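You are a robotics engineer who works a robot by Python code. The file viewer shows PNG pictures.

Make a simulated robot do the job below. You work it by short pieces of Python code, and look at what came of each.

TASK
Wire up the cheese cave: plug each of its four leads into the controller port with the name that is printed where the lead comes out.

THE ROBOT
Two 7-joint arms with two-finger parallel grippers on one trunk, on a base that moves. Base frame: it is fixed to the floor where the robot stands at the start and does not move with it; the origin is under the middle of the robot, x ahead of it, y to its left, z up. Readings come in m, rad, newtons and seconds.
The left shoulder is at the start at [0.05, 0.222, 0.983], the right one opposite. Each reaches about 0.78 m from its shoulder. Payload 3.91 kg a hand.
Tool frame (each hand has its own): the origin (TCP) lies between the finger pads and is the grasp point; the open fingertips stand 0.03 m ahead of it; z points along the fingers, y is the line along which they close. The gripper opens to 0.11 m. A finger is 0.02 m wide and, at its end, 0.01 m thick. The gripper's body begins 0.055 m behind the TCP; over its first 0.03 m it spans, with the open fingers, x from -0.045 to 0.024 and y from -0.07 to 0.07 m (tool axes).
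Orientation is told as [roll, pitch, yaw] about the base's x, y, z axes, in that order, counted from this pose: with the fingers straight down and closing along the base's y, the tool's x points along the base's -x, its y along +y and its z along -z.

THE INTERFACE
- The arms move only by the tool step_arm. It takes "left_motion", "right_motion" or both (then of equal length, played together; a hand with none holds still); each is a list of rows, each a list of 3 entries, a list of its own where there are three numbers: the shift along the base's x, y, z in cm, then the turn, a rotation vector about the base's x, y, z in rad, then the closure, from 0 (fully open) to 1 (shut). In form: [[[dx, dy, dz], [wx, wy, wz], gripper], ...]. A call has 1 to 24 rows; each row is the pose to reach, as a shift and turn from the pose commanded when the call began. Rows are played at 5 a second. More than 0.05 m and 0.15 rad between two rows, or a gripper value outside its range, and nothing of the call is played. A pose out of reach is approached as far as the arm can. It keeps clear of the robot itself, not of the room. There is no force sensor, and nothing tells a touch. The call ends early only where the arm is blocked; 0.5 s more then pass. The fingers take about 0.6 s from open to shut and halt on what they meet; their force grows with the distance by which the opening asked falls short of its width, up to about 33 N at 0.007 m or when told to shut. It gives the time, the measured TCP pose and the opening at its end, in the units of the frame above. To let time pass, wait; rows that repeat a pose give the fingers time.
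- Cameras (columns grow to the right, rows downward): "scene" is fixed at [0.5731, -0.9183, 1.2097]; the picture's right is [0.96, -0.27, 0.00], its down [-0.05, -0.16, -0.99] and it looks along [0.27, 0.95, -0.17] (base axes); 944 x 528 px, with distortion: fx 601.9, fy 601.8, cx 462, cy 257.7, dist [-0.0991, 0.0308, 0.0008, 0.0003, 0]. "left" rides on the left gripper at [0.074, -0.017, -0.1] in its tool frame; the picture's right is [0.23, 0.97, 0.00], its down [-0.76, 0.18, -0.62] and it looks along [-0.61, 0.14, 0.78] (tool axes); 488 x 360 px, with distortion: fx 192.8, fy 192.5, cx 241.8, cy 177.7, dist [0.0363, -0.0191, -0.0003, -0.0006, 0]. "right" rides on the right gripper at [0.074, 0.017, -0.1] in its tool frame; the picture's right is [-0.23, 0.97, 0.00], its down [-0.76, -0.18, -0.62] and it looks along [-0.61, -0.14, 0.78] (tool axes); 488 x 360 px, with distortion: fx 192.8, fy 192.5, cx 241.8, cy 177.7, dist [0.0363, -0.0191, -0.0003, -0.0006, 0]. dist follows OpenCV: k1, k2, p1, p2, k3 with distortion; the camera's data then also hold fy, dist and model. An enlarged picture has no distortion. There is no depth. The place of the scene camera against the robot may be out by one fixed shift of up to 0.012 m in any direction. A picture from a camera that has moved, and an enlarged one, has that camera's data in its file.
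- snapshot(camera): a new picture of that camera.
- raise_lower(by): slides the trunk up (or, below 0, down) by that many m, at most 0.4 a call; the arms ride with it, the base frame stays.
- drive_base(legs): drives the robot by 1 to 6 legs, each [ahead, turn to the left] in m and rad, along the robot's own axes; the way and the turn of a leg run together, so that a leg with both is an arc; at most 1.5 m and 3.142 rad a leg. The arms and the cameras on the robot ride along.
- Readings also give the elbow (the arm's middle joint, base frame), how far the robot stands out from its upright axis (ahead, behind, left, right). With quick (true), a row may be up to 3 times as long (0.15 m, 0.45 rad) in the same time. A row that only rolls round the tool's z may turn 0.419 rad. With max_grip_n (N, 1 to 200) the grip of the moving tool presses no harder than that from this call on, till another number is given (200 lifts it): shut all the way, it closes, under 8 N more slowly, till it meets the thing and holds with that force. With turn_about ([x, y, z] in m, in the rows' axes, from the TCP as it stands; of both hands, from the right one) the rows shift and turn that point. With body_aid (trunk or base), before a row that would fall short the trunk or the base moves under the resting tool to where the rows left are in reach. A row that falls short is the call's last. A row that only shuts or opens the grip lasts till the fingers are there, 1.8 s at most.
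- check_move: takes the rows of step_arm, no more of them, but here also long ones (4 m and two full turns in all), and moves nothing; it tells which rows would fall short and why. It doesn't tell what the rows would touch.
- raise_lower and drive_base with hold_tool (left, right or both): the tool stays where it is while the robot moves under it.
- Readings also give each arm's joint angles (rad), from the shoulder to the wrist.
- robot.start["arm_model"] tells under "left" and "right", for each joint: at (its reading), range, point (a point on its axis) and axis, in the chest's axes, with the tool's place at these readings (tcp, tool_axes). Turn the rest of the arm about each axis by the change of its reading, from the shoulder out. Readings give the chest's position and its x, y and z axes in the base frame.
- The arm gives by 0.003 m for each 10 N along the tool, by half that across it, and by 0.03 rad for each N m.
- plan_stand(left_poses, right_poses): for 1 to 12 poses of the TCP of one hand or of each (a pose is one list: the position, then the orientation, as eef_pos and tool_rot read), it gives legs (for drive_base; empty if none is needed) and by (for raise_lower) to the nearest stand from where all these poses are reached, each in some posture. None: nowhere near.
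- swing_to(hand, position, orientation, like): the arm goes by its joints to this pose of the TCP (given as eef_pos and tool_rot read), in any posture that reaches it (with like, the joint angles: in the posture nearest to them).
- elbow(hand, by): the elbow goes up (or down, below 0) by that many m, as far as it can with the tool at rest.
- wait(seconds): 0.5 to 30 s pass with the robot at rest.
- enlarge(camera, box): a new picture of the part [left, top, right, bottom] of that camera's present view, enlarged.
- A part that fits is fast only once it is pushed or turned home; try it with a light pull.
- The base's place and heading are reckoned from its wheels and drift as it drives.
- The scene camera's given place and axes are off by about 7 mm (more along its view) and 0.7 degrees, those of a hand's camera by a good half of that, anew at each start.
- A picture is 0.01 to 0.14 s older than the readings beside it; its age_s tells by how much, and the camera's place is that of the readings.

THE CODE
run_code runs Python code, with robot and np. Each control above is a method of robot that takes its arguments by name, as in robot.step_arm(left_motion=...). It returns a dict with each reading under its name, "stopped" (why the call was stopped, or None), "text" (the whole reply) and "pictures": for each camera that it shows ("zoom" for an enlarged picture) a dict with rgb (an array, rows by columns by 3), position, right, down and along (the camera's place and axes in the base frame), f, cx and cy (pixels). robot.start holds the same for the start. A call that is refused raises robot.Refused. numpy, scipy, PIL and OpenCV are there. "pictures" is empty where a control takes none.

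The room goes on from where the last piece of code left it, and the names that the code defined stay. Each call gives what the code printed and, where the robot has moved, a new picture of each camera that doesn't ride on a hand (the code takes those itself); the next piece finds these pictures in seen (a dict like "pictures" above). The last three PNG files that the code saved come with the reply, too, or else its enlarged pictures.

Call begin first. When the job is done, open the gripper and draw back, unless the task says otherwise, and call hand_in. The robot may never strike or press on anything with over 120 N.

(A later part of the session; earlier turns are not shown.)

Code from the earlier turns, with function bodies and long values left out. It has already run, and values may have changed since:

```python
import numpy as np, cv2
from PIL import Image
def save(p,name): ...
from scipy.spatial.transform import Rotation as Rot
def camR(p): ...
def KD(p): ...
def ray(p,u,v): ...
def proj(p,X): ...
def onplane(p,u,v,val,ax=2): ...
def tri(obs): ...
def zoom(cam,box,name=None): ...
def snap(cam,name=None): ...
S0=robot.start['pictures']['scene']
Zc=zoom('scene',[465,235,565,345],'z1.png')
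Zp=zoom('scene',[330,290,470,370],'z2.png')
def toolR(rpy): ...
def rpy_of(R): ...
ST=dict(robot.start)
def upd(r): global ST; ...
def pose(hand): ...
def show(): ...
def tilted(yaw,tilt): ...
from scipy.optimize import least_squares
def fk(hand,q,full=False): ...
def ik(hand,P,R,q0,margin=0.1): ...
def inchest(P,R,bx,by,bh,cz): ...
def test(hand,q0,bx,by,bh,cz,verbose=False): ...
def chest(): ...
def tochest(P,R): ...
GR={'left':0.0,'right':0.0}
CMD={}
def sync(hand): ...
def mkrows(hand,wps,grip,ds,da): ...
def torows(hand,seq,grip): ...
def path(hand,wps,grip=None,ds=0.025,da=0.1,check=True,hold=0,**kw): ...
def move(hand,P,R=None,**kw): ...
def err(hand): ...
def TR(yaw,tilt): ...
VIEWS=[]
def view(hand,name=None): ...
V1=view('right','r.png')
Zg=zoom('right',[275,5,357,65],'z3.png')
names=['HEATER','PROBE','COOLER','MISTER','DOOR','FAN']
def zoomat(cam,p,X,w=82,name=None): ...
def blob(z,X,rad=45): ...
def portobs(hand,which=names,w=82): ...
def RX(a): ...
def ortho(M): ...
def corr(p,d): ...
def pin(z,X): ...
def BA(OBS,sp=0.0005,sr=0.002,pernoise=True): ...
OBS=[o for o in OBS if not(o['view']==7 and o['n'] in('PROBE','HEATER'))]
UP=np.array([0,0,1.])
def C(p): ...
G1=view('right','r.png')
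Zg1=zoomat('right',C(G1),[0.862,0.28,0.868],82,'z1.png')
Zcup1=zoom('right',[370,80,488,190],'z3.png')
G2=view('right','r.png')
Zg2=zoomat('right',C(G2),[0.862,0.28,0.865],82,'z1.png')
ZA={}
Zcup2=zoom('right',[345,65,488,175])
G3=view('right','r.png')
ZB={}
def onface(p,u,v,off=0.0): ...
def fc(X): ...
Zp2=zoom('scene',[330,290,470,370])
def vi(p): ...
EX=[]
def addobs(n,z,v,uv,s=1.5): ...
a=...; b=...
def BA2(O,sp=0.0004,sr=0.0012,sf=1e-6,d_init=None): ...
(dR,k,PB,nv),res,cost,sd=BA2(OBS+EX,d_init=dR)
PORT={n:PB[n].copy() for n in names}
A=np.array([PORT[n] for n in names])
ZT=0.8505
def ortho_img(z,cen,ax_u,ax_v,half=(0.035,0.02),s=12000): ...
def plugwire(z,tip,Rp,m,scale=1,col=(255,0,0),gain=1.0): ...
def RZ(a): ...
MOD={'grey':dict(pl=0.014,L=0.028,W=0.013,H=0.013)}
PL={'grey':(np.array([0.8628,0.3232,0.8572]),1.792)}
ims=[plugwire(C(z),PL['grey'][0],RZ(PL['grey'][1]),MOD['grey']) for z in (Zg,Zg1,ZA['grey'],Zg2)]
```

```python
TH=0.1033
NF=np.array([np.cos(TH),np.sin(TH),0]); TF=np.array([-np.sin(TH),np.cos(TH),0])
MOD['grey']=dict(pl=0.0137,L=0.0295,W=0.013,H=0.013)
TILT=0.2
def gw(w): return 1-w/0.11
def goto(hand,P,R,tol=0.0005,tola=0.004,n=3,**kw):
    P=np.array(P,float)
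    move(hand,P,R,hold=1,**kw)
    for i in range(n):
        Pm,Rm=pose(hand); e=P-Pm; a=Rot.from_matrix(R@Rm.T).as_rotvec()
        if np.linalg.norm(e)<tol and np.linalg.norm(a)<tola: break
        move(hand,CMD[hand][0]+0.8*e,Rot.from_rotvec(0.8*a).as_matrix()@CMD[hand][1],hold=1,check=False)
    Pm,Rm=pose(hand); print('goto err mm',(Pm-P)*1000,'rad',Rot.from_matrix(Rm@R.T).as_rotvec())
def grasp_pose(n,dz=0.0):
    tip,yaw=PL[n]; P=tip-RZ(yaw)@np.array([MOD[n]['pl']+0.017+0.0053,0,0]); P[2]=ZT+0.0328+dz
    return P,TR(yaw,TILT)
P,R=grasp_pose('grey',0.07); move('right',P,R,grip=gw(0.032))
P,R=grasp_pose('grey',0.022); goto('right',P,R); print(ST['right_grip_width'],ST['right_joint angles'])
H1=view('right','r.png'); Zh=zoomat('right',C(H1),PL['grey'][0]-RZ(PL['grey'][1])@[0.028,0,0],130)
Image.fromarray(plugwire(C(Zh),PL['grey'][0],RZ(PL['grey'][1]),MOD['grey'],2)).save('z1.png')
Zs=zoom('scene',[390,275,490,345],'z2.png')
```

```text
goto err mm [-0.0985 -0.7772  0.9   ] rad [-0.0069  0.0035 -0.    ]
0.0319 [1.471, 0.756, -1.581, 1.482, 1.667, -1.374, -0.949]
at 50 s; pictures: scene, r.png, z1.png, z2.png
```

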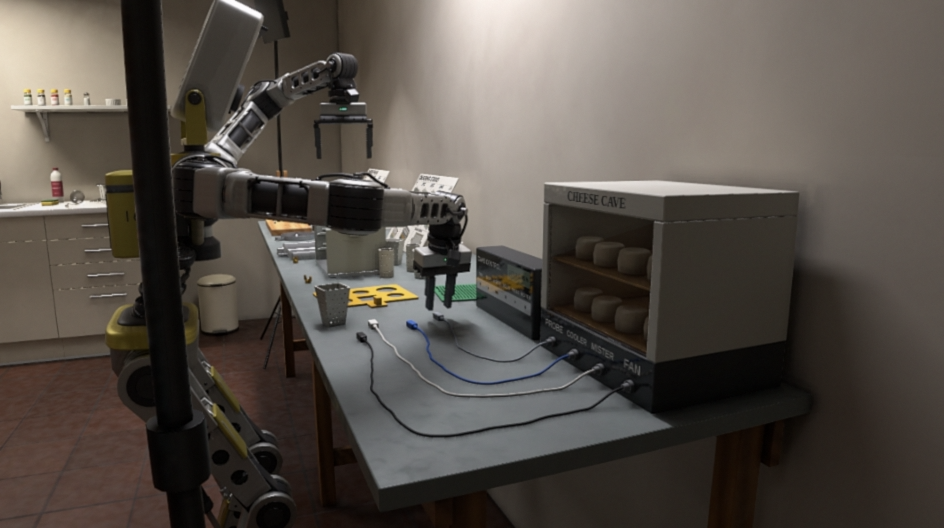

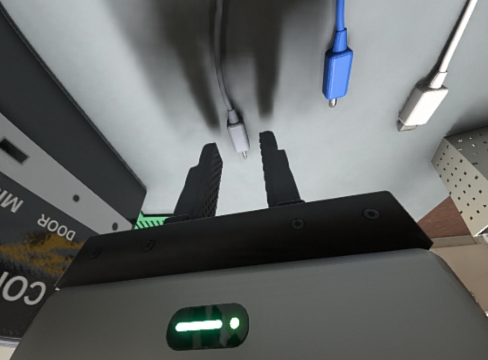

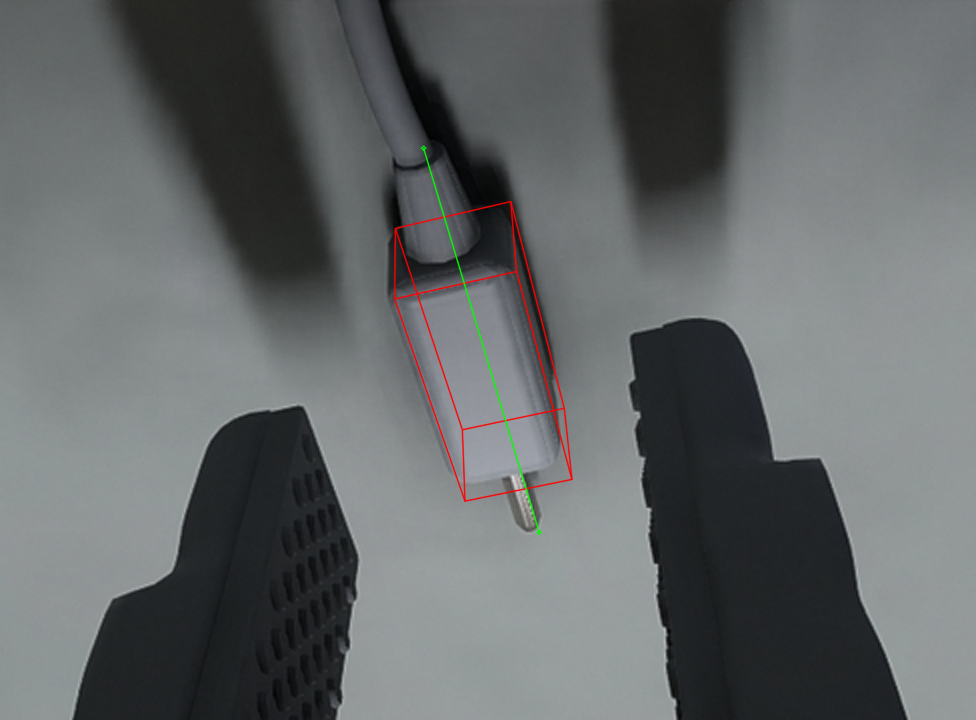

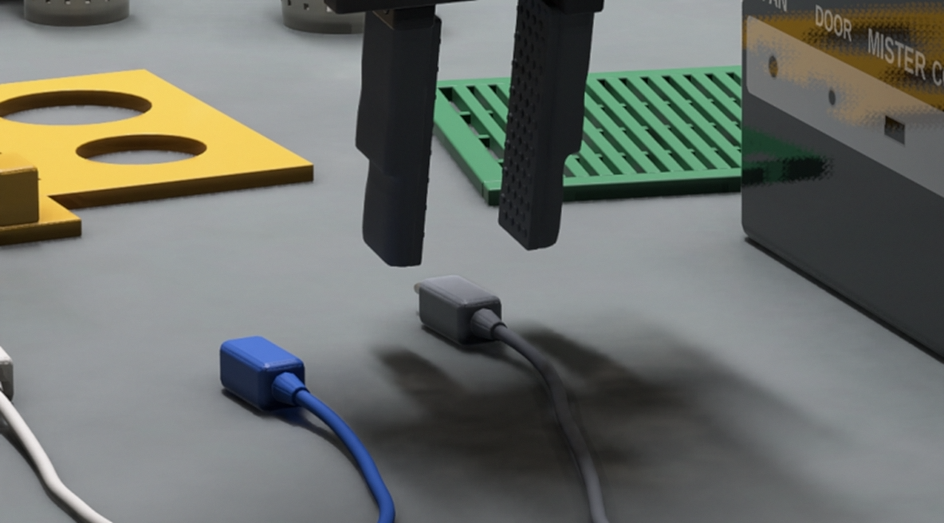

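```python
Pm,Rm=pose('right'); z=C(Zh)
for x,y in [(0.01,0.016),(0.01,-0.016),(-0.01,-0.016),(-0.01,0.016)]: print(x,y,(pin(z,Pm+Rm@[x,y,0.03])+0.5)*2)
for uv in [(632,334),(302,406),(358,558)]:
    o,d=ray(z,uv[0]/2-0.25,uv[1]/2-0.25); o=Rm.T@(o-Pm); d=Rm.T@d; print('at z=.03',o+d*(0.03-o[2])/d[2])
print('cmd-des',(CMD['right'][0]-P)*1000,Rot.from_matrix(CMD['right'][1]@R.T).as_rotvec())
print('meas-cmd',err('right'))
for i in range(3):
    upd(robot.wait(seconds=0.5)); print(err('right'),ST['chest position'])
```

```text
0.01 0.016 [626.451  336.6672]
0.01 -0.016 [314.4389 403.1854]
-0.01 -0.016 [371.0589 562.3631]
-0.01 0.016 [660.1805 506.1002]
at z=.03 [0.0101 0.0166 0.03  ]
at z=.03 [ 0.0099 -0.0173  0.03  ]
at z=.03 [-0.0092 -0.0172  0.03  ]
cmd-des [-0.7235 -0.2148  0.4   ] [-0.0063  0.0026 -0.0008]
meas-cmd (array([ 0.6249, -0.5624,  0.5   ]), array([-0.0006,  0.0009,  0.0008]))
(array([ 0.4249, -0.3624,  0.5   ]), array([-0.0008,  0.0018,  0.002 ])) [0.3453, 0.4178, 1.1435]
(array([ 0.3249, -0.2624,  0.4   ]), array([-0.0008,  0.0018,  0.002 ])) [0.3453, 0.4178, 1.1435]
(array([ 0.3249, -0.2624,  0.4   ]), array([-0.0008,  0.0018,  0.002 ])) [0.3453, 0.4178, 1.1435]
at 52 s; pictures: scene
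```

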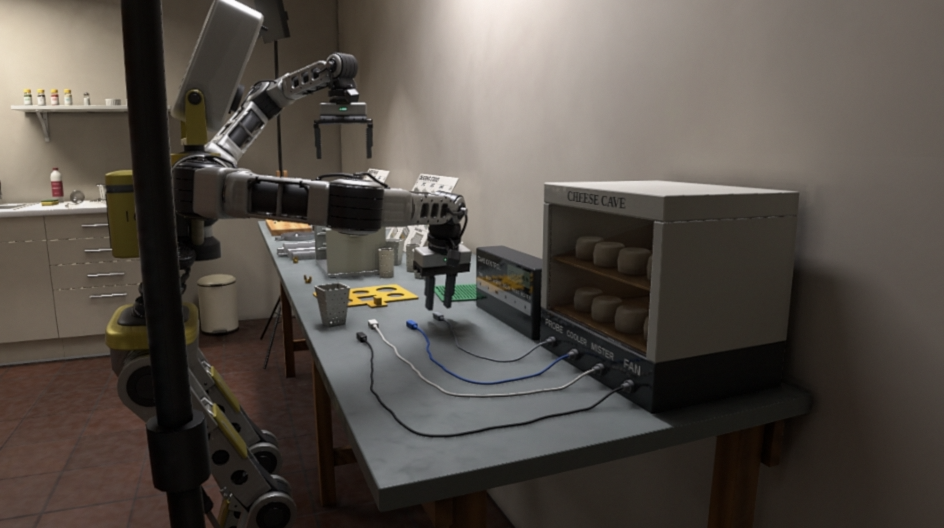

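```python
def rep(P,R,hand='right'):
    Pm,Rm=pose(hand); print('err mm',((Pm-P)*1000).round(1),'rad',Rot.from_matrix(Rm@R.T).as_rotvec().round(4),'grip',ST[hand+'_grip_width'])
PL['grey']=(PL['grey'][0]+[0.0005,-0.0003,0],PL['grey'][1])
P,R=grasp_pose('grey'); move('right',P,R,ds=0.005,hold=3); rep(P,R)
H2=view('right'); Zh=zoomat('right',C(H2),PL['grey'][0]-RZ(PL['grey'][1])@[0.028,0,0],130)
Image.fromarray(plugwire(C(Zh),PL['grey'][0],RZ(PL['grey'][1]),MOD['grey'],2)).save('z1.png')
Zs=zoom('scene',[390,275,490,345],'z2.png')
```

```text
err mm [1.7 1.  0.7] rad [0.0013 0.0033 0.0016] grip 0.0319
at 53 s; pictures: scene, z1.png, z2.png
```

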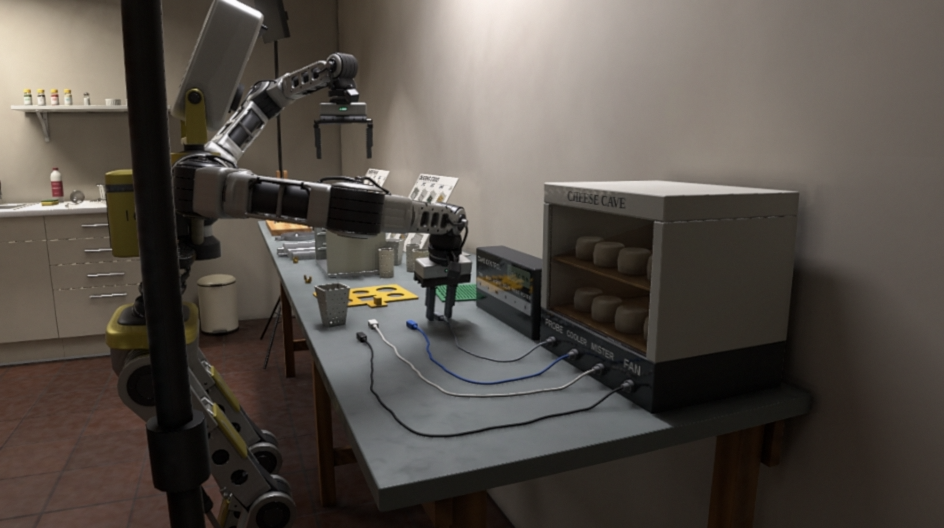

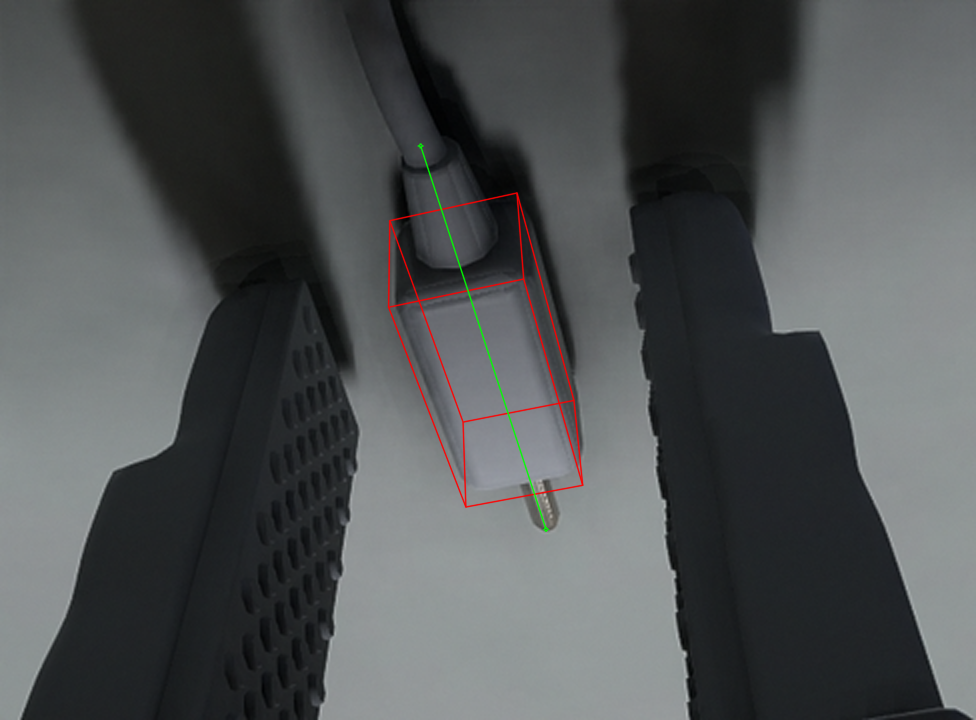

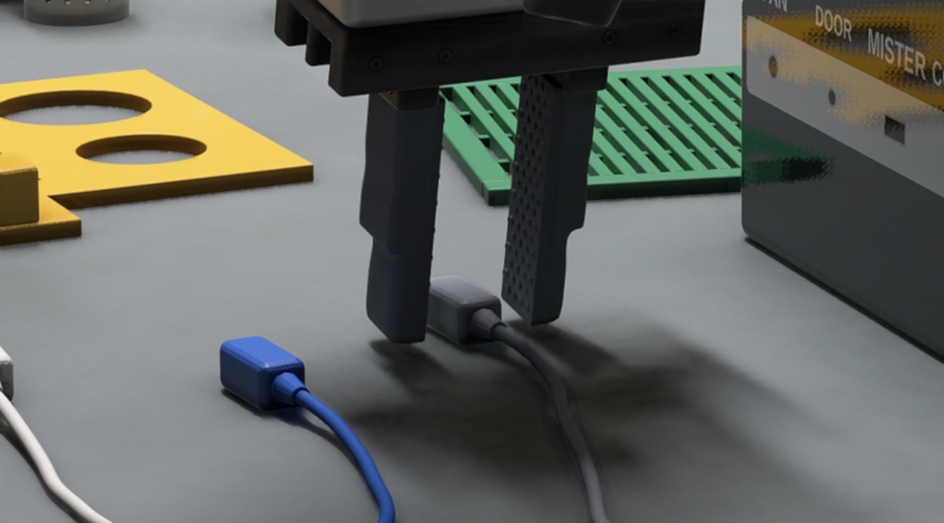

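```python
move('right',CMD['right'][0]+[-0.0015,-0.001,-0.001],hold=3); rep(P,R)
def setgrip(hand,g,n=1,**kw):
    r=upd(robot.step_arm(**{hand+'_motion':[[[0,0,0],[0,0,0],float(g)]]*n},**kw)); GR[hand]=g; return r
setgrip('right',gw(0.018),2); setgrip('right',1.0,4); rep(P,R)
def inhand_init(n):
    Pm,Rm=pose('right'); tip,yaw=PL[n]
    t=Rm.T@(tip-Pm); t[1]=0
    ax=Rm.T@RZ(yaw)[:,0]; ax[1]=0; ax/=np.linalg.norm(ax); ay=np.array([0,1.,0])
    return t,np.array([ax,ay,np.cross(ax,ay)]).T
IH=inhand_init('grey'); print(IH)
def plug_world(p=None):
    Pm,Rm=pose('right') if p is None else p['tool']; return Pm+Rm@IH[0],Rm@IH[1]
def handshot(n,name,w=110,back=0.02,gain=1.0):
    p=view('right'); tip,Rp=plug_world(); z=zoomat('right',C(p),tip-Rp@[back,0,0],w); z['tool']=p['tool']
    Image.fromarray(plugwire(C(z),tip,Rp,MOD[n],2,gain=gain)).save(name); return z
Zh1=handshot('grey','z1.png')
move('right',CMD['right'][0]+[0,0,0.02],ds=0.007,hold=2)
Zh2=handshot('grey','z2.png'); print(ST['right_grip_width'])
Zs=zoom('scene',[390,275,490,345],'z3.png')
```

```text
err mm [-1.5 -1.7 -0.2] rad [0.0013 0.0033 0.0016] grip 0.0319
err mm [-1.5 -1.7 -0.2] rad [0.0013 0.0033 0.0016] grip 0.0128
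(array([-0.0314,  0.    ,  0.0329]), array([[-0.9797,  0.    , -0.2006],
       [ 0.    ,  1.    ,  0.    ],
       [ 0.2006,  0.    , -0.9797]]))
0.0128
at 57 s; pictures: scene, z1.png, z2.png, z3.png
```

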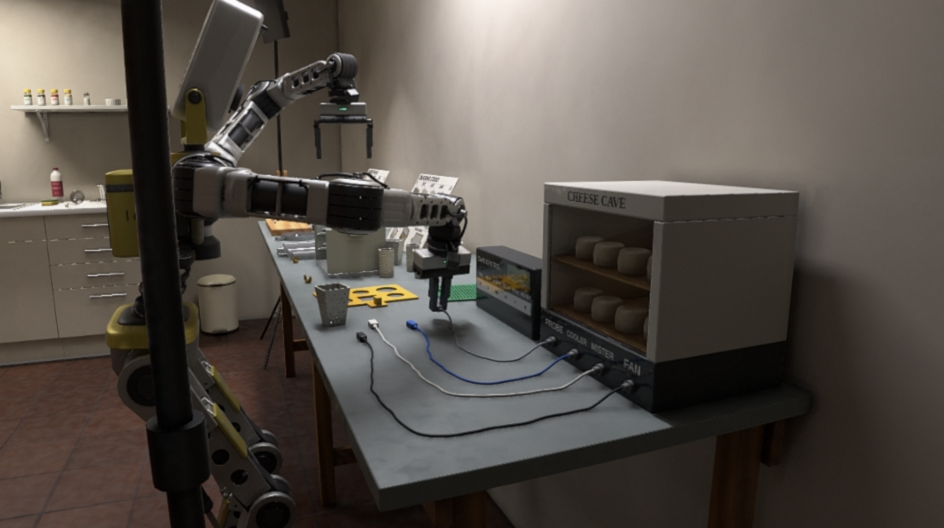

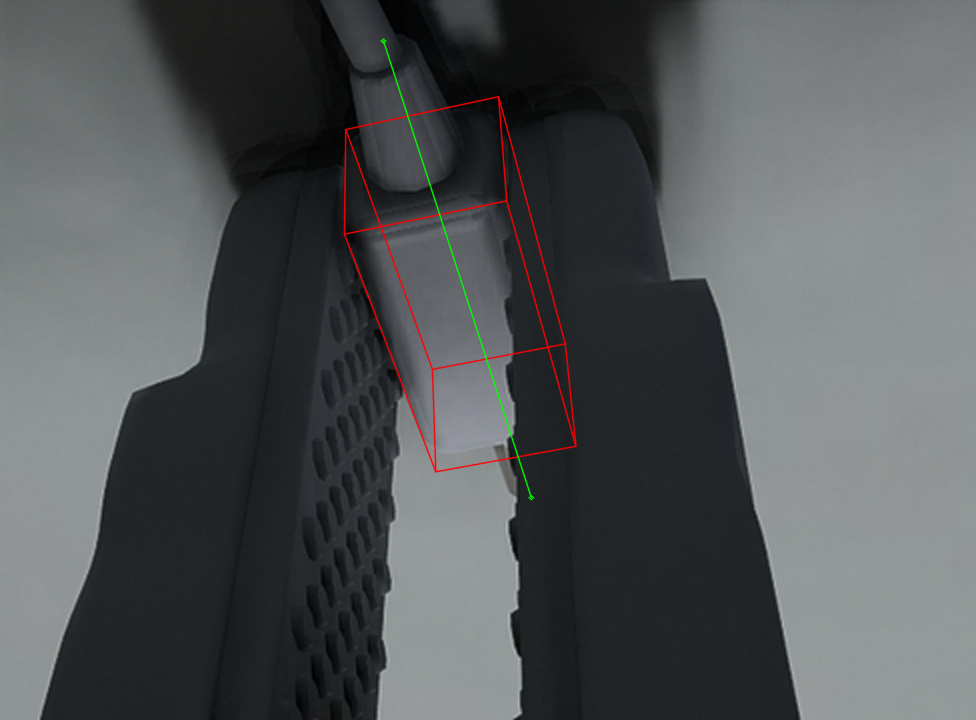

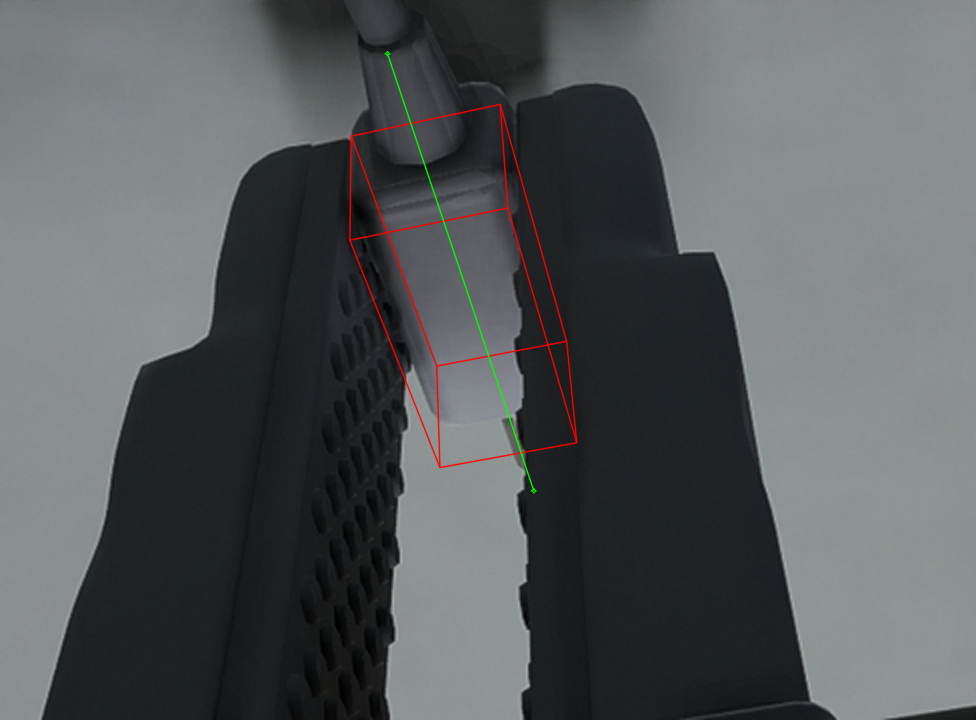

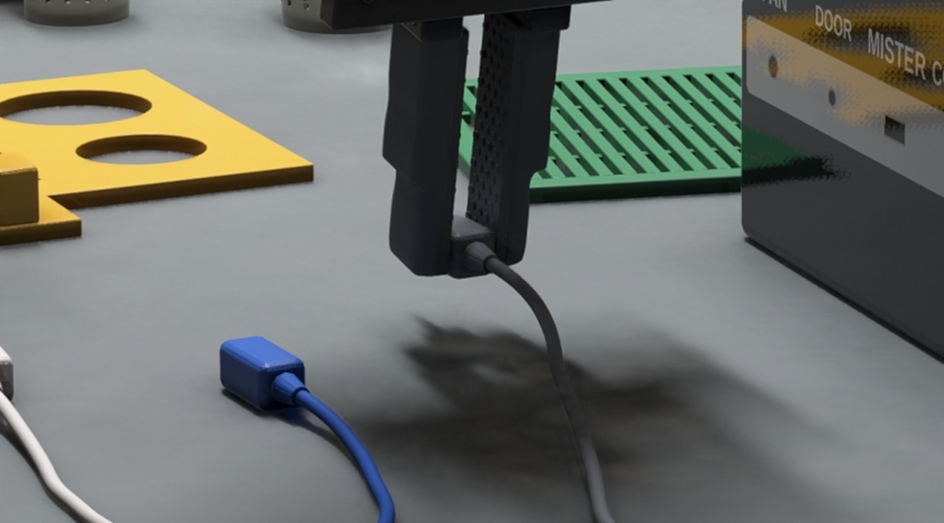

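```python
MOUNT={}
def fitmount(hand,vs):
    ts=[v['tool'][1].T@(np.array(v['position'])-v['tool'][0]) for v in vs]; Rs=[v['tool'][1].T@ortho(camR(v)).T for v in vs]
    MOUNT[hand]=(np.median(ts,0),ortho(np.median(Rs,0))); print(np.array(ts).std(0),MOUNT[hand])
fitmount('right',VIEWS[:13])
def toolof(p,hand='right'):
    t,Rm=MOUNT[hand]; R=ortho(camR(p)).T@Rm.T; return np.array(p['position'])-R@t,R
print([((toolof(v)[0]-v['tool'][0])*1000).round(1).tolist() for v in VIEWS])
def plug_target(port,gap,dt=0,dz=0):
    Rp=RZ(TH); R=Rp@IH[1].T; tip=PORT[port]-NF*gap+TF*dt+UP*dz
    return tip-R@IH[0],R
P,R=plug_target('PROBE',0.04); print(P,rpy_of(R))
P0=CMD['right'][0]
path('right',[(P0+[0,0,0.03],CMD['right'][1]),([0.90,0.22,0.94],TR(0.9,TILT)),(P,R)],ds=0.015,da=0.1,hold=3); rep(P,R)
Zs=zoom('scene',[400,260,600,400],'z3.png')
p=view('right','r.png')
```

```text
[0.0008 0.0008 0.0007] (array([ 0.0734,  0.0168, -0.1002]), array([[-0.2269, -0.7617, -0.6069],
       [ 0.9739, -0.1771, -0.1417],
       [ 0.0005, -0.6232,  0.7821]]))
[[-0.2, -0.3, -0.2], [-0.2, -0.3, -0.2], [-0.6, 0.2, 0.4], [0.2, -1.3, -0.2], [-1.3, 0.1, 0.2], [-0.5, 0.6, 1.0], [1.2, -0.8, 0.3], [1.4, -0.4, 0.5], [-0.7, 1.5, 0.3], [1.4, 1.7, -0.2], [-0.9, -0.2, 1.7], [0.2, -0.9, -0.2], [1.0, 0.6, 0.0], [0.5, 0.1, 0.6], [-1.7, -1.3, 0.6], [0.4, 1.6, -0.7], [-0.1, -2.4, -0.1]]
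[0.9192 0.166  0.9361] [ 0.     -0.202   0.1033]
err mm [1.  1.9 1.4] rad [-0.0008 -0.0021  0.0025] grip 0.0129
at 62 s; pictures: scene, z3.png, r.png
```

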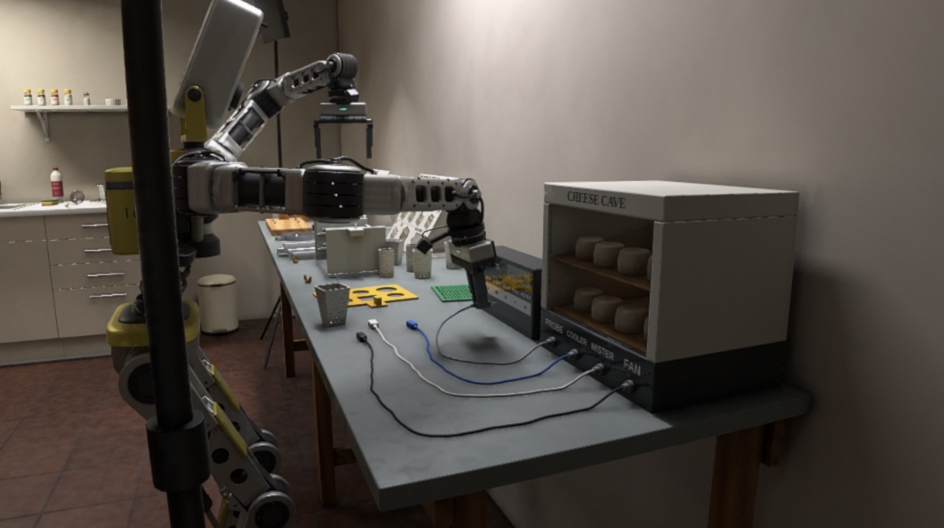

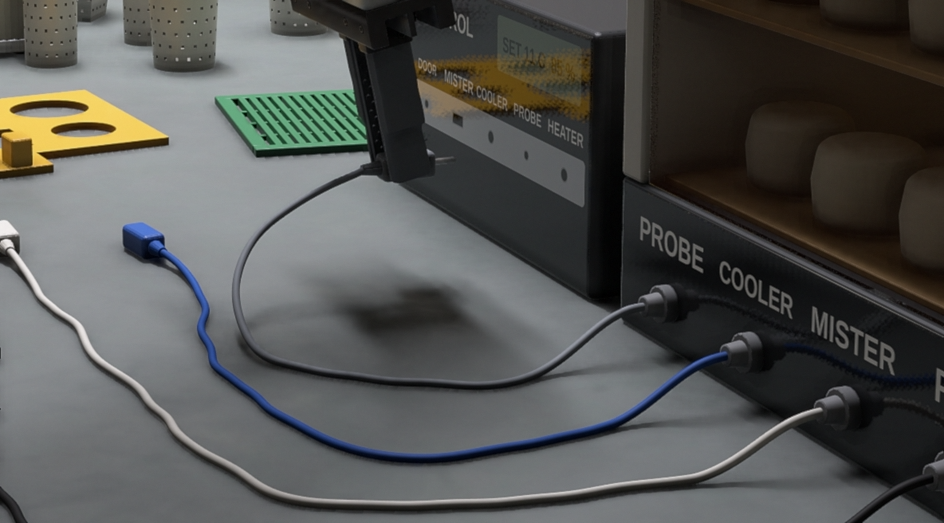

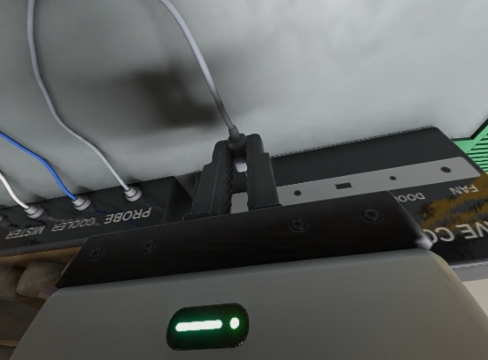

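```python
MOUNT['right']=(np.array([0.0736,0.017,-0.1001]),MOUNT['right'][1])
tp=toolof(p); print('cam-based tool err',(tp[0]-CMD['right'][0])*1000,Rot.from_matrix(tp[1]@CMD['right'][1].T).as_rotvec())
Pt=np.array([0.78,0.58,1.16]); Rt=TR(-0.9,0.6)
q,e,a=ik('left',*tochest(Pt,Rt),[1.9,1.1,-1.86,1.83,1.6,-1.0,0.06]); print(q,e,a)
for PP_,RR_ in [([0.90,0.34,0.99],TR(-1.05,0.6)),([0.88,0.52,0.99],TR(-1.05,0.6))]:
    q2,e,a=ik('left',*tochest(PP_,RR_),q); print(q2,e,a)
try:
    r=upd(robot.swing_to(hand='left',position=Pt.tolist(),orientation=rpy_of(Rt).tolist(),like=q.tolist())); print(r['text'])
except robot.Refused as ex: print('refused',ex)
sync('left')
pl=view('left','l.png')
```

```text
cam-based tool err [0.6287 0.5823 1.1763] [ 0.0007 -0.0012  0.0025]
[ 2.0636  0.8296 -1.6209  1.8362  1.9746 -1.1823  0.0075] 1.8227527967216105e-06 1.626219328893895e-05
[ 1.6665 -0.033  -1.7376  1.0627  1.8155 -0.8739 -0.1372] 9.490081979966295e-06 2.7517689110014315e-05
[ 1.6721  0.511  -1.7239  1.4649  1.844  -0.8988 -0.3103] 3.960328199697586e-06 1.6368838387272922e-05
t: 66.1
left_eef_pos: [0.7797, 0.5801, 1.1603]
left_tool_rot: [0.005, -0.598, -0.901]
left_grip_width: 0.1098
left_joint angles: [2.047, 0.831, -1.6, 1.843, 1.96, -1.189, 0.019]
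left_elbow: [0.5289, 0.8749, 1.2489]
right_eef_pos: [0.9201, 0.1678, 0.9373]
right_tool_rot: [-0.001, -0.204, 0.106]
right_grip_width: 0.0128
right_joint angles: [1.548, 0.955, -1.621, 1.487, 1.452, -1.33, 0.578]
right_elbow: [0.644, -0.0001, 1.1412]
trunk travel left (down, up): [-0.39, 0.092]
robot x, y, heading: [0.3433, 0.416, 0.133]
stands out: [0.567, 0.293, 0.49, 0.515]
chest position: [0.3457, 0.4164, 1.1473]
chest axes: [[0.9909, 0.1344, 0.0], [-0.1344, 0.9909, 0.0001], [0.0, -0.0001, 1.0]]
at 66 s; pictures: scene, l.png
```

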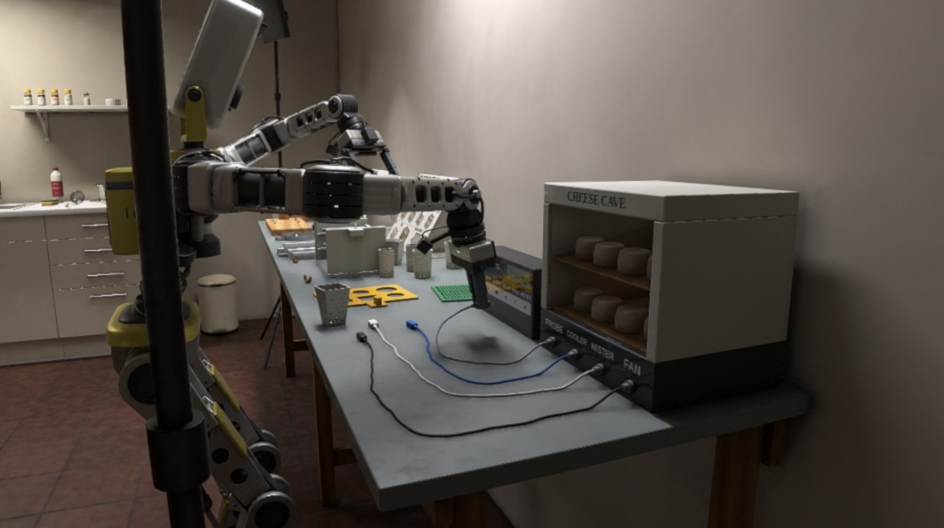

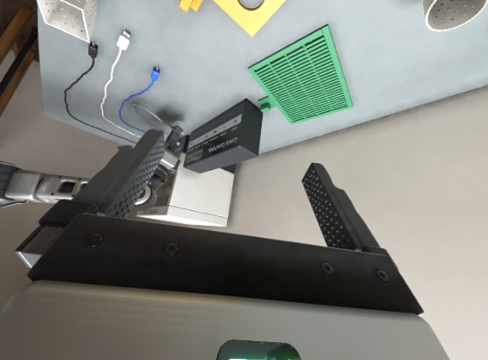

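```python
path('left',[([0.84,0.45,1.04],TR(-1.0,0.6)),([0.87,0.33,0.955],TR(-1.0,0.6))],hold=3)
pl=view('left','l.png')
ZL=zoomat('left',pl,PORT['PROBE']-NF*0.02,110,'z1.png')
ZS=zoomat('scene',S0,PORT['COOLER']+[0,0,0.012],160,'z2.png')
```

```text
at 70 s; pictures: scene, l.png, z1.png, z2.png
```

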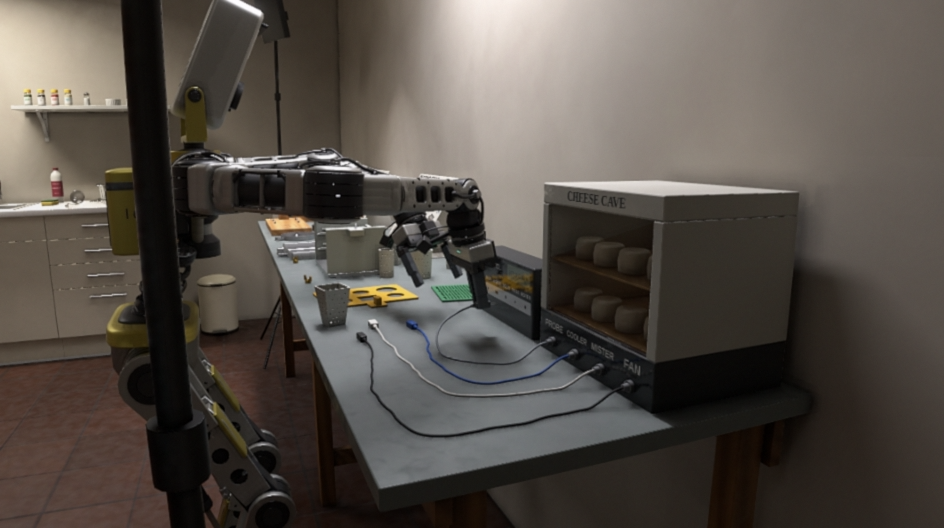

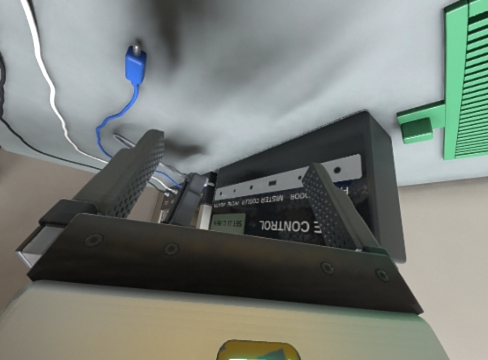

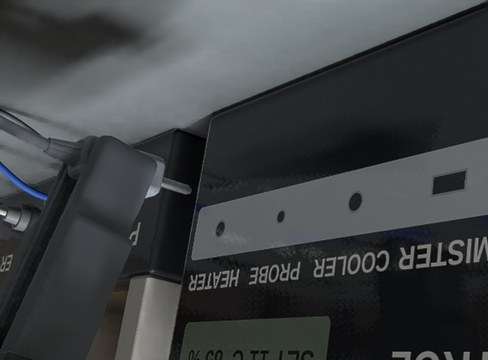

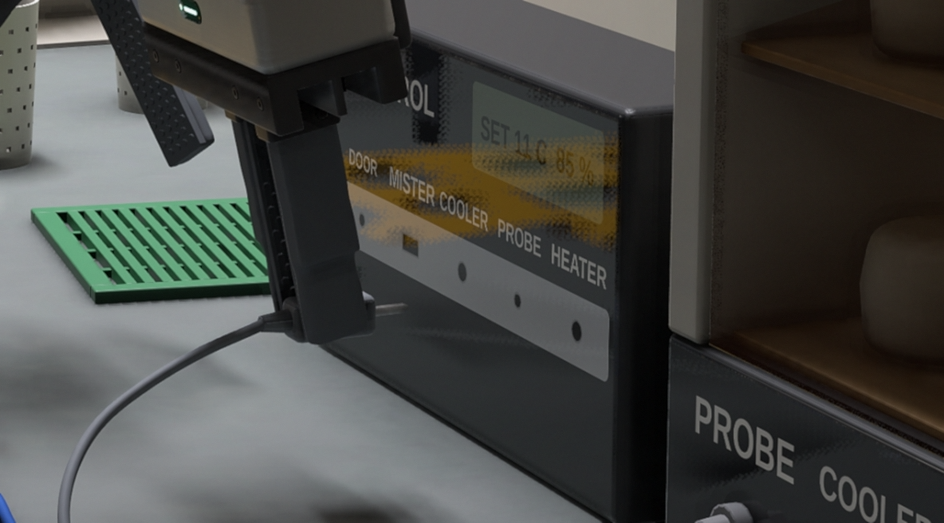

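```python
def centroid(z,uv,r=10):
    g=cv2.GaussianBlur(np.asarray(z['rgb']).astype(np.float32).mean(2),(0,0),0.7)
    u,v=uv
    for it in range(3):
        x0,y0=int(round(u))-r,int(round(v))-r
        if x0<0 or y0<0 or x0+2*r+1>g.shape[1] or y0+2*r+1>g.shape[0]: return None
        s=g[y0:y0+2*r+1,x0:x0+2*r+1]; bg=np.median(np.r_[s[0],s[-1],s[:,0],s[:,-1]]); lo=s.min()
        w=np.clip((bg-s)/(bg-lo+1e-6)-0.25,0,0.4)
        if w.sum()<1: return None
        yy,xx=np.mgrid[:2*r+1,:2*r+1]; u=x0+(w*xx).sum()/w.sum(); v=y0+(w*yy).sum()/w.sum()
    return np.array([u,v])
def fitcam(obs,d0,sp,sr):
    def f(d): return np.r_[np.concatenate([(pin(corr(z,d),X)-uv)/s for z,X,uv,s in obs]),(d-d0)[:3]/sp,(d-d0)[3:]/sr]
    s=least_squares(f,d0,x_scale=1e-3); print('  reg res',[(pin(corr(z,s.x),X)-uv).round(1).tolist() for z,X,uv,_ in obs]); return s.x
obsS=[(ZS,PORT[n],centroid(ZS,uv,12),0.5) for n,uv in dict(HEATER=(576,331),PROBE=(517,300),COOLER=(462,271),DOOR=(362,219)).items()]
obsS+=[(Zc,PORT[n],centroid(Zc,uv,11),0.7) for n,uv in dict(HEATER=(520,343),PROBE=(471,317),COOLER=(426,294)).items()]
obsS+=[(Zc,PORT['FAN'],np.array([306.5,232]),1.0),(Zp,PB['gr'],np.array([757,190.]),4.0),(Zp,PB['c4'],np.array([119,228.]),6.0)]
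dS=fitcam(obsS[:-1],np.zeros(6),0.02,0.015); print(dS)
obsL=[(ZL,PORT[n],centroid(ZL,uv,r),0.4) for n,uv,r in [('HEATER',(220,229),10),('PROBE',(281,217),9),('COOLER',(355,201),13),('MISTER',(449,182),22)]]
dL=fitcam(obsL,np.zeros(6),0.004,0.007); print(dL)
X,e=tri([(corr(ZS,dS),404,308),(corr(ZL,dL),191,191)]); 
def rel(X,port): d=np.array(X)-PORT[port]; return np.array([d@NF,d@TF,d[2]])*1000
print('tip rel',rel(X,'PROBE'),e)
pr=view('right'); Pm,Rm=toolof(pr); print('model tip',rel(Pm+Rm@IH[0],'PROBE'))
P,R=plug_target('PROBE',0.010); move('right',P,R,ds=0.008,hold=4)
def sideshots(port,wl=82,scale=2):
    upd(robot.wait(seconds=0.5))
    pl=view('left'); pr=view('right')
    zl=zoomat('left',corr(pl,dL),PORT[port]-NF*0.015,wl); zs=zoomat('scene',corr(S0,dS),PORT[port]-NF*0.01,157)
    return zl,zs,pr
def crop(z,X,w=160,h=100,s=6,gain=1.6,marks=()):
    u,v=pin(z,X); x0=int(round(u-w/2));y0=int(round(v-h/2))
    M=np.array([[s,0,-x0*s],[0,s,-y0*s]],float)
    im=cv2.warpAffine(np.asarray(z['rgb']),M,(w*s,h*s),flags=cv2.INTER_CUBIC); im=np.clip(im*float(gain),0,255).astype(np.uint8)
    c=dict(z); c['f']=z['f']*s; c['cx']=(z['cx']-x0)*s; c['cy']=(z['cy']-y0)*s; c['rgb']=im.copy()
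    for Xm,col in marks:
        cv2.drawMarker(im,tuple(np.round(pin(c,Xm)).astype(int).tolist()),col,cv2.MARKER_CROSS,9,1)
    c['shown']=im; return c
zl,zs,pr=sideshots('PROBE')
Pm,Rm=toolof(pr); tipm=Pm+Rm@IH[0]; print('model tip',rel(tipm,'PROBE'))
mk=[(PORT['PROBE'],(255,0,0)),(tipm,(0,255,0)),(tipm-Rm@IH[1][:,0]*0.0137,(0,255,255))]
cl=crop(corr(zl,dL),PORT['PROBE']-NF*0.012,marks=mk); cs=crop(corr(zs,dS),PORT['PROBE']-NF*0.012,marks=mk)
Image.fromarray(cl['shown']).save('z1.png');Image.fromarray(cs['shown']).save('z2.png'); save(zs,'z3.png')
```

```text
reg res [[1.6, 0.5], [-0.7, -0.2], [-3.3, -0.9], [4.7, 1.4], [1.5, 0.3], [-0.3, -0.2], [-2.5, -0.7], [-8.4, -2.3], [-0.3, -1.5]]
[-0.0226 -0.0137  0.0039 -0.0168  0.0226  0.0045]
  reg res [[-0.0, 0.2], [0.1, -0.2], [-0.0, -0.1], [-0.0, 0.0]]
[ 0.0014 -0.0076  0.002   0.0042  0.0028 -0.0028]
tip rel [-41.358    3.0655   1.4338] [0.0006, 0.0006]
model tip [-39.3032   0.592    1.1976]
model tip [-10.0868  -0.3922   1.3686]
at 72 s; pictures: scene, z1.png, z2.png, z3.png
```

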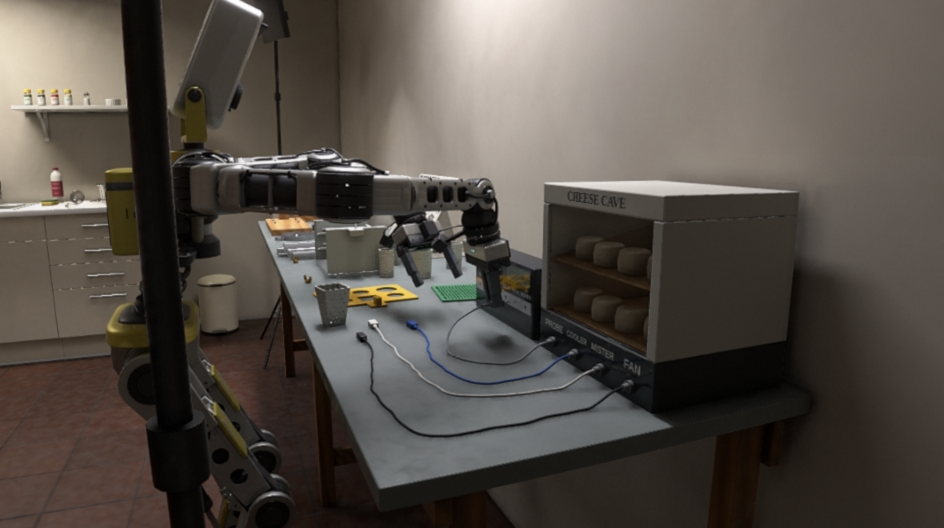

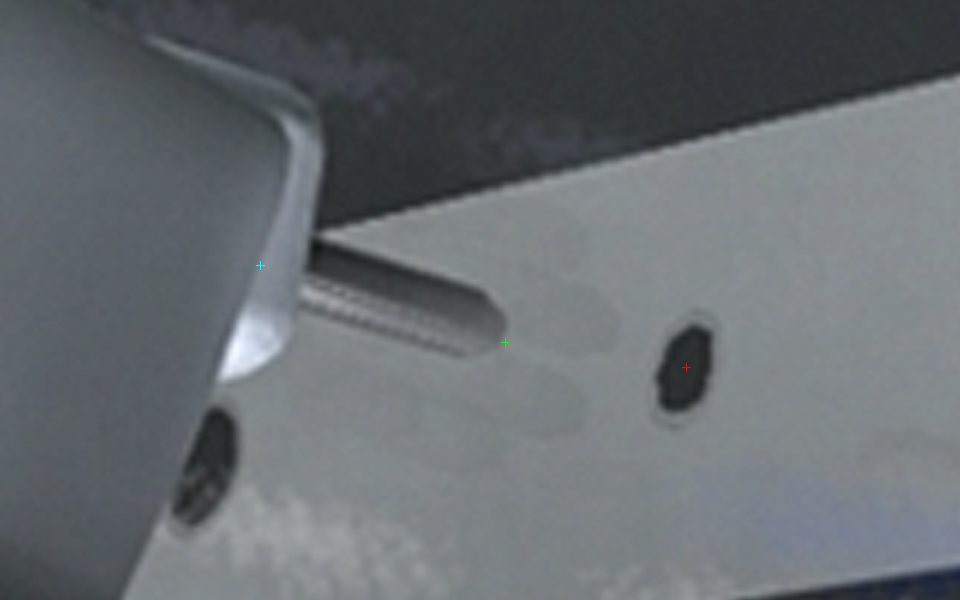

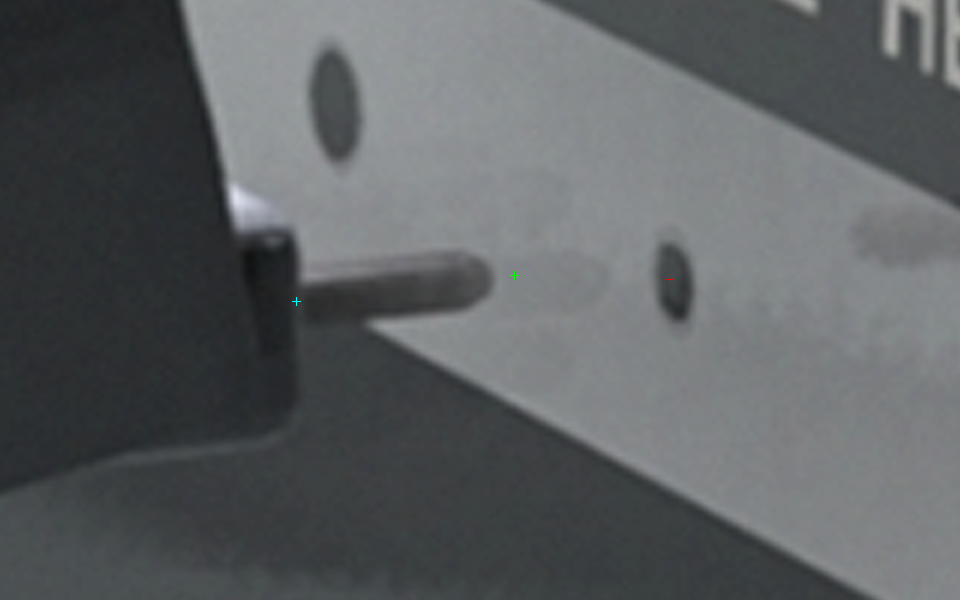

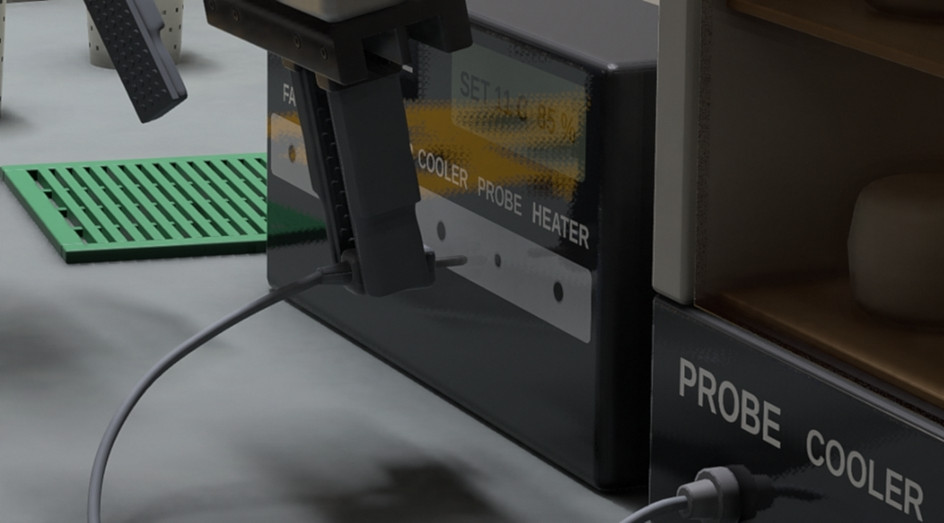

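```python
obsS2=[o for i,o in enumerate(obsS[:-1]) if i!=3]
dS=fitcam(obsS2,np.zeros(6),0.02,0.015); print(dS)
def recenter(z,port,r=9):
    u=pin(z,PORT[port]); c=centroid(z,u,r); z=dict(z); z['cx']+=c[0]-u[0]; z['cy']+=c[1]-u[1]; print('  recentre',port,(c-u).round(2)); return z
zl2=recenter(corr(zl,dL),'PROBE',12); zs2=recenter(corr(zs,dS),'PROBE',11)
def back(c,z,uv):  # crop pixel -> zoom pixel (c made from a camera with the same intrinsics as z)
    s=c['f']/z['f']; return (np.array(uv)-[c['cx'],c['cy']])/s+[z['cx'],z['cy']]
X,e=tri([(zl2,*back(cl,zl,(503,334))),(zs2,*back(cs,zs,(492,278)))]); print('tip',rel(X,'PROBE'),e)
Xb,e=tri([(zl2,*back(cl,zl,(310,274))),(zs2,*back(cs,zs,(305,295)))]); print('shaft',rel(Xb,'PROBE'),e)
print('cmd tip',rel(CMD['right'][0]+CMD['right'][1]@IH[0],'PROBE'))
for t in (-0.07,-0.04,0,0.07):
    Xe=Pm+Rm@[-0.045,t,-0.055]; print('body edge',rel(Xe,'PROBE'),pin(zs2,Xe))
```

```text
reg res [[-0.2, 0.0], [0.1, 0.0], [-0.1, -0.0], [0.1, -0.1], [0.3, 0.0], [0.1, 0.0], [-0.2, 0.1], [1.5, -1.4]]
[ 0.0089  0.0017  0.0106 -0.0052 -0.0036 -0.0009]
  recentre PROBE [-0.13  0.34]
  recentre PROBE [0.09 0.65]
tip [-10.9447   0.7441   1.2284] [0.0, 0.0]
shaft [-22.146    1.243    1.2951] [0.0001, 0.0001]
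cmd tip [-10.  -0.   0.]
body edge [-14.1196 -70.4342  90.1501] [562.6423  35.1424]
body edge [-14.2728 -40.4346  90.1571] [518.4731  18.7935]
body edge [-14.4772  -0.4351  90.1663] [462.8058  -1.8113]
body edge [-14.8348  69.5639  90.1824] [373.3361 -34.9277]
at 72 s; pictures: none, as the robot has not moved
```

```python
def look(port,n,back_=0.008,r=(12,11),w=160,h=80,names_=('z1.png',)):
    global zl,zs,pr,cl,cs,tipm
    zl,zs,pr=sideshots(port)
    Pm,Rm=toolof(pr); tipm=Pm+Rm@IH[0]; print('model tip',rel(tipm,port).round(2),'cmd tip',rel(CMD['right'][0]+CMD['right'][1]@IH[0],port).round(2),'rot err',Rot.from_matrix(Rm@CMD['right'][1].T).as_rotvec(),'grip',ST['right_grip_width'])
    a,b=corr(zl,dL),corr(zs,dS)
    if r: a,b=recenter(a,port,r[0]),recenter(b,port,r[1])
    mk=[(PORT[port],(255,0,0)),(PORT[port]-NF*0.005,(255,255,0)),(PORT[port]-NF*0.010,(255,255,0)),(PORT[port]-NF*0.015,(255,255,0))]
    cl=crop(a,PORT[port]-NF*back_,w,h,marks=mk); cs=crop(b,PORT[port]-NF*back_,w,h,marks=mk)
    Image.fromarray(np.vstack([cl['shown'],cs['shown']])).save('z1.png')
def meas(port,a,b):
    X,e=tri([(cl,*a),(cs,b[0],b[1]-cl['shown'].shape[0])]); print('meas',rel(X,port).round(2),e); return rel(X,port)
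DT,DZ=-0.0006,-0.0012
P,R=plug_target('PROBE',0.003,DT,DZ); move('right',P,R,ds=0.003,hold=3)
look('PROBE','grey',r=(9,9))
```

```text
model tip [-2.65  0.18 -0.2 ] cmd tip [-3.  -0.6 -1.2] rot err [ 0.0018 -0.001   0.0035] grip 0.0128
  recentre PROBE [-0.17  0.26]
  recentre PROBE [0.13 0.98]
at 74 s; pictures: scene, z1.png
```

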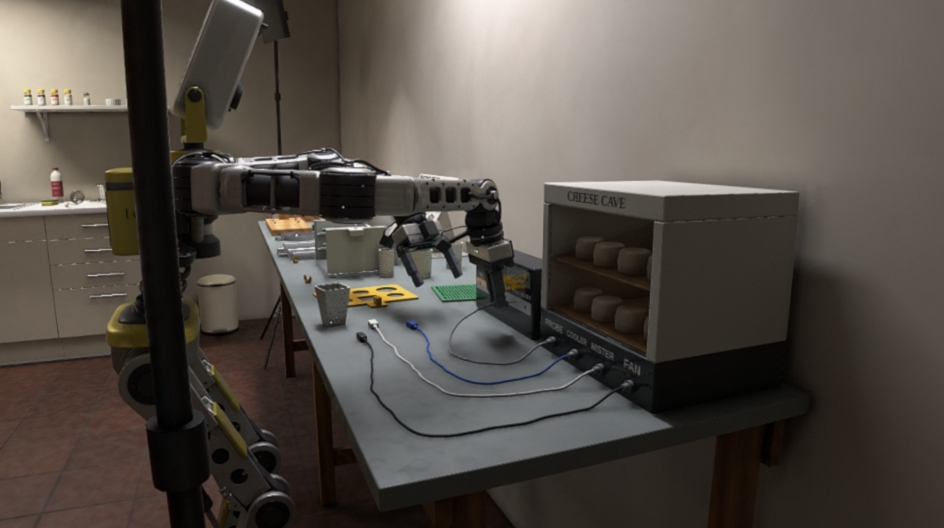

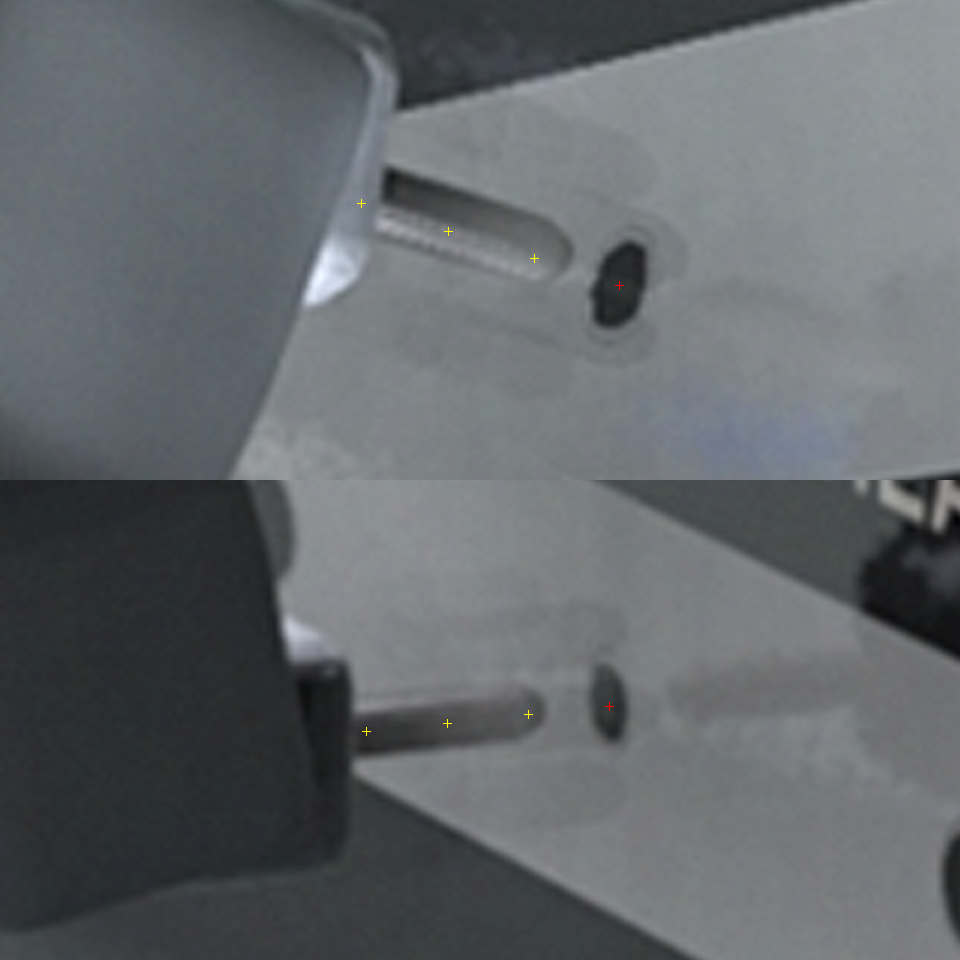

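```python
m=meas('PROBE',(572,257),(545,709))
for c in (cl,cs):
    u0=pin(c,PORT['PROBE']); print([ (pin(c,PORT['PROBE']+d*0.001)-u0).round(1) for d in (NF,TF,UP)])
```

```text
meas [-3.51  1.02 -0.19] [0.0001, 0.0001]
[array([16.7,  5.3]), array([12.1, -2.4]), array([-3. , 20.1])]
[array([16.1, -1.6]), array([-8. , -4.1]), array([  0.3, -17.4])]
at 74 s; pictures: none, as the robot has not moved
```

```python
DT-=0.0010; DZ+=0.0001
P,R=plug_target('PROBE',0.002,DT,DZ); move('right',P,R,ds=0.003,hold=3)
look('PROBE','grey',r=(8,8))
```

```text
model tip [-2.36 -1.31 -0.43] cmd tip [-2.  -1.6 -1.1] rot err [-0.0009 -0.0023  0.0045] grip 0.0128
  recentre PROBE [-0.28  0.12]
  recentre PROBE [-1.53  1.36]
at 75 s; pictures: scene, z1.png
```

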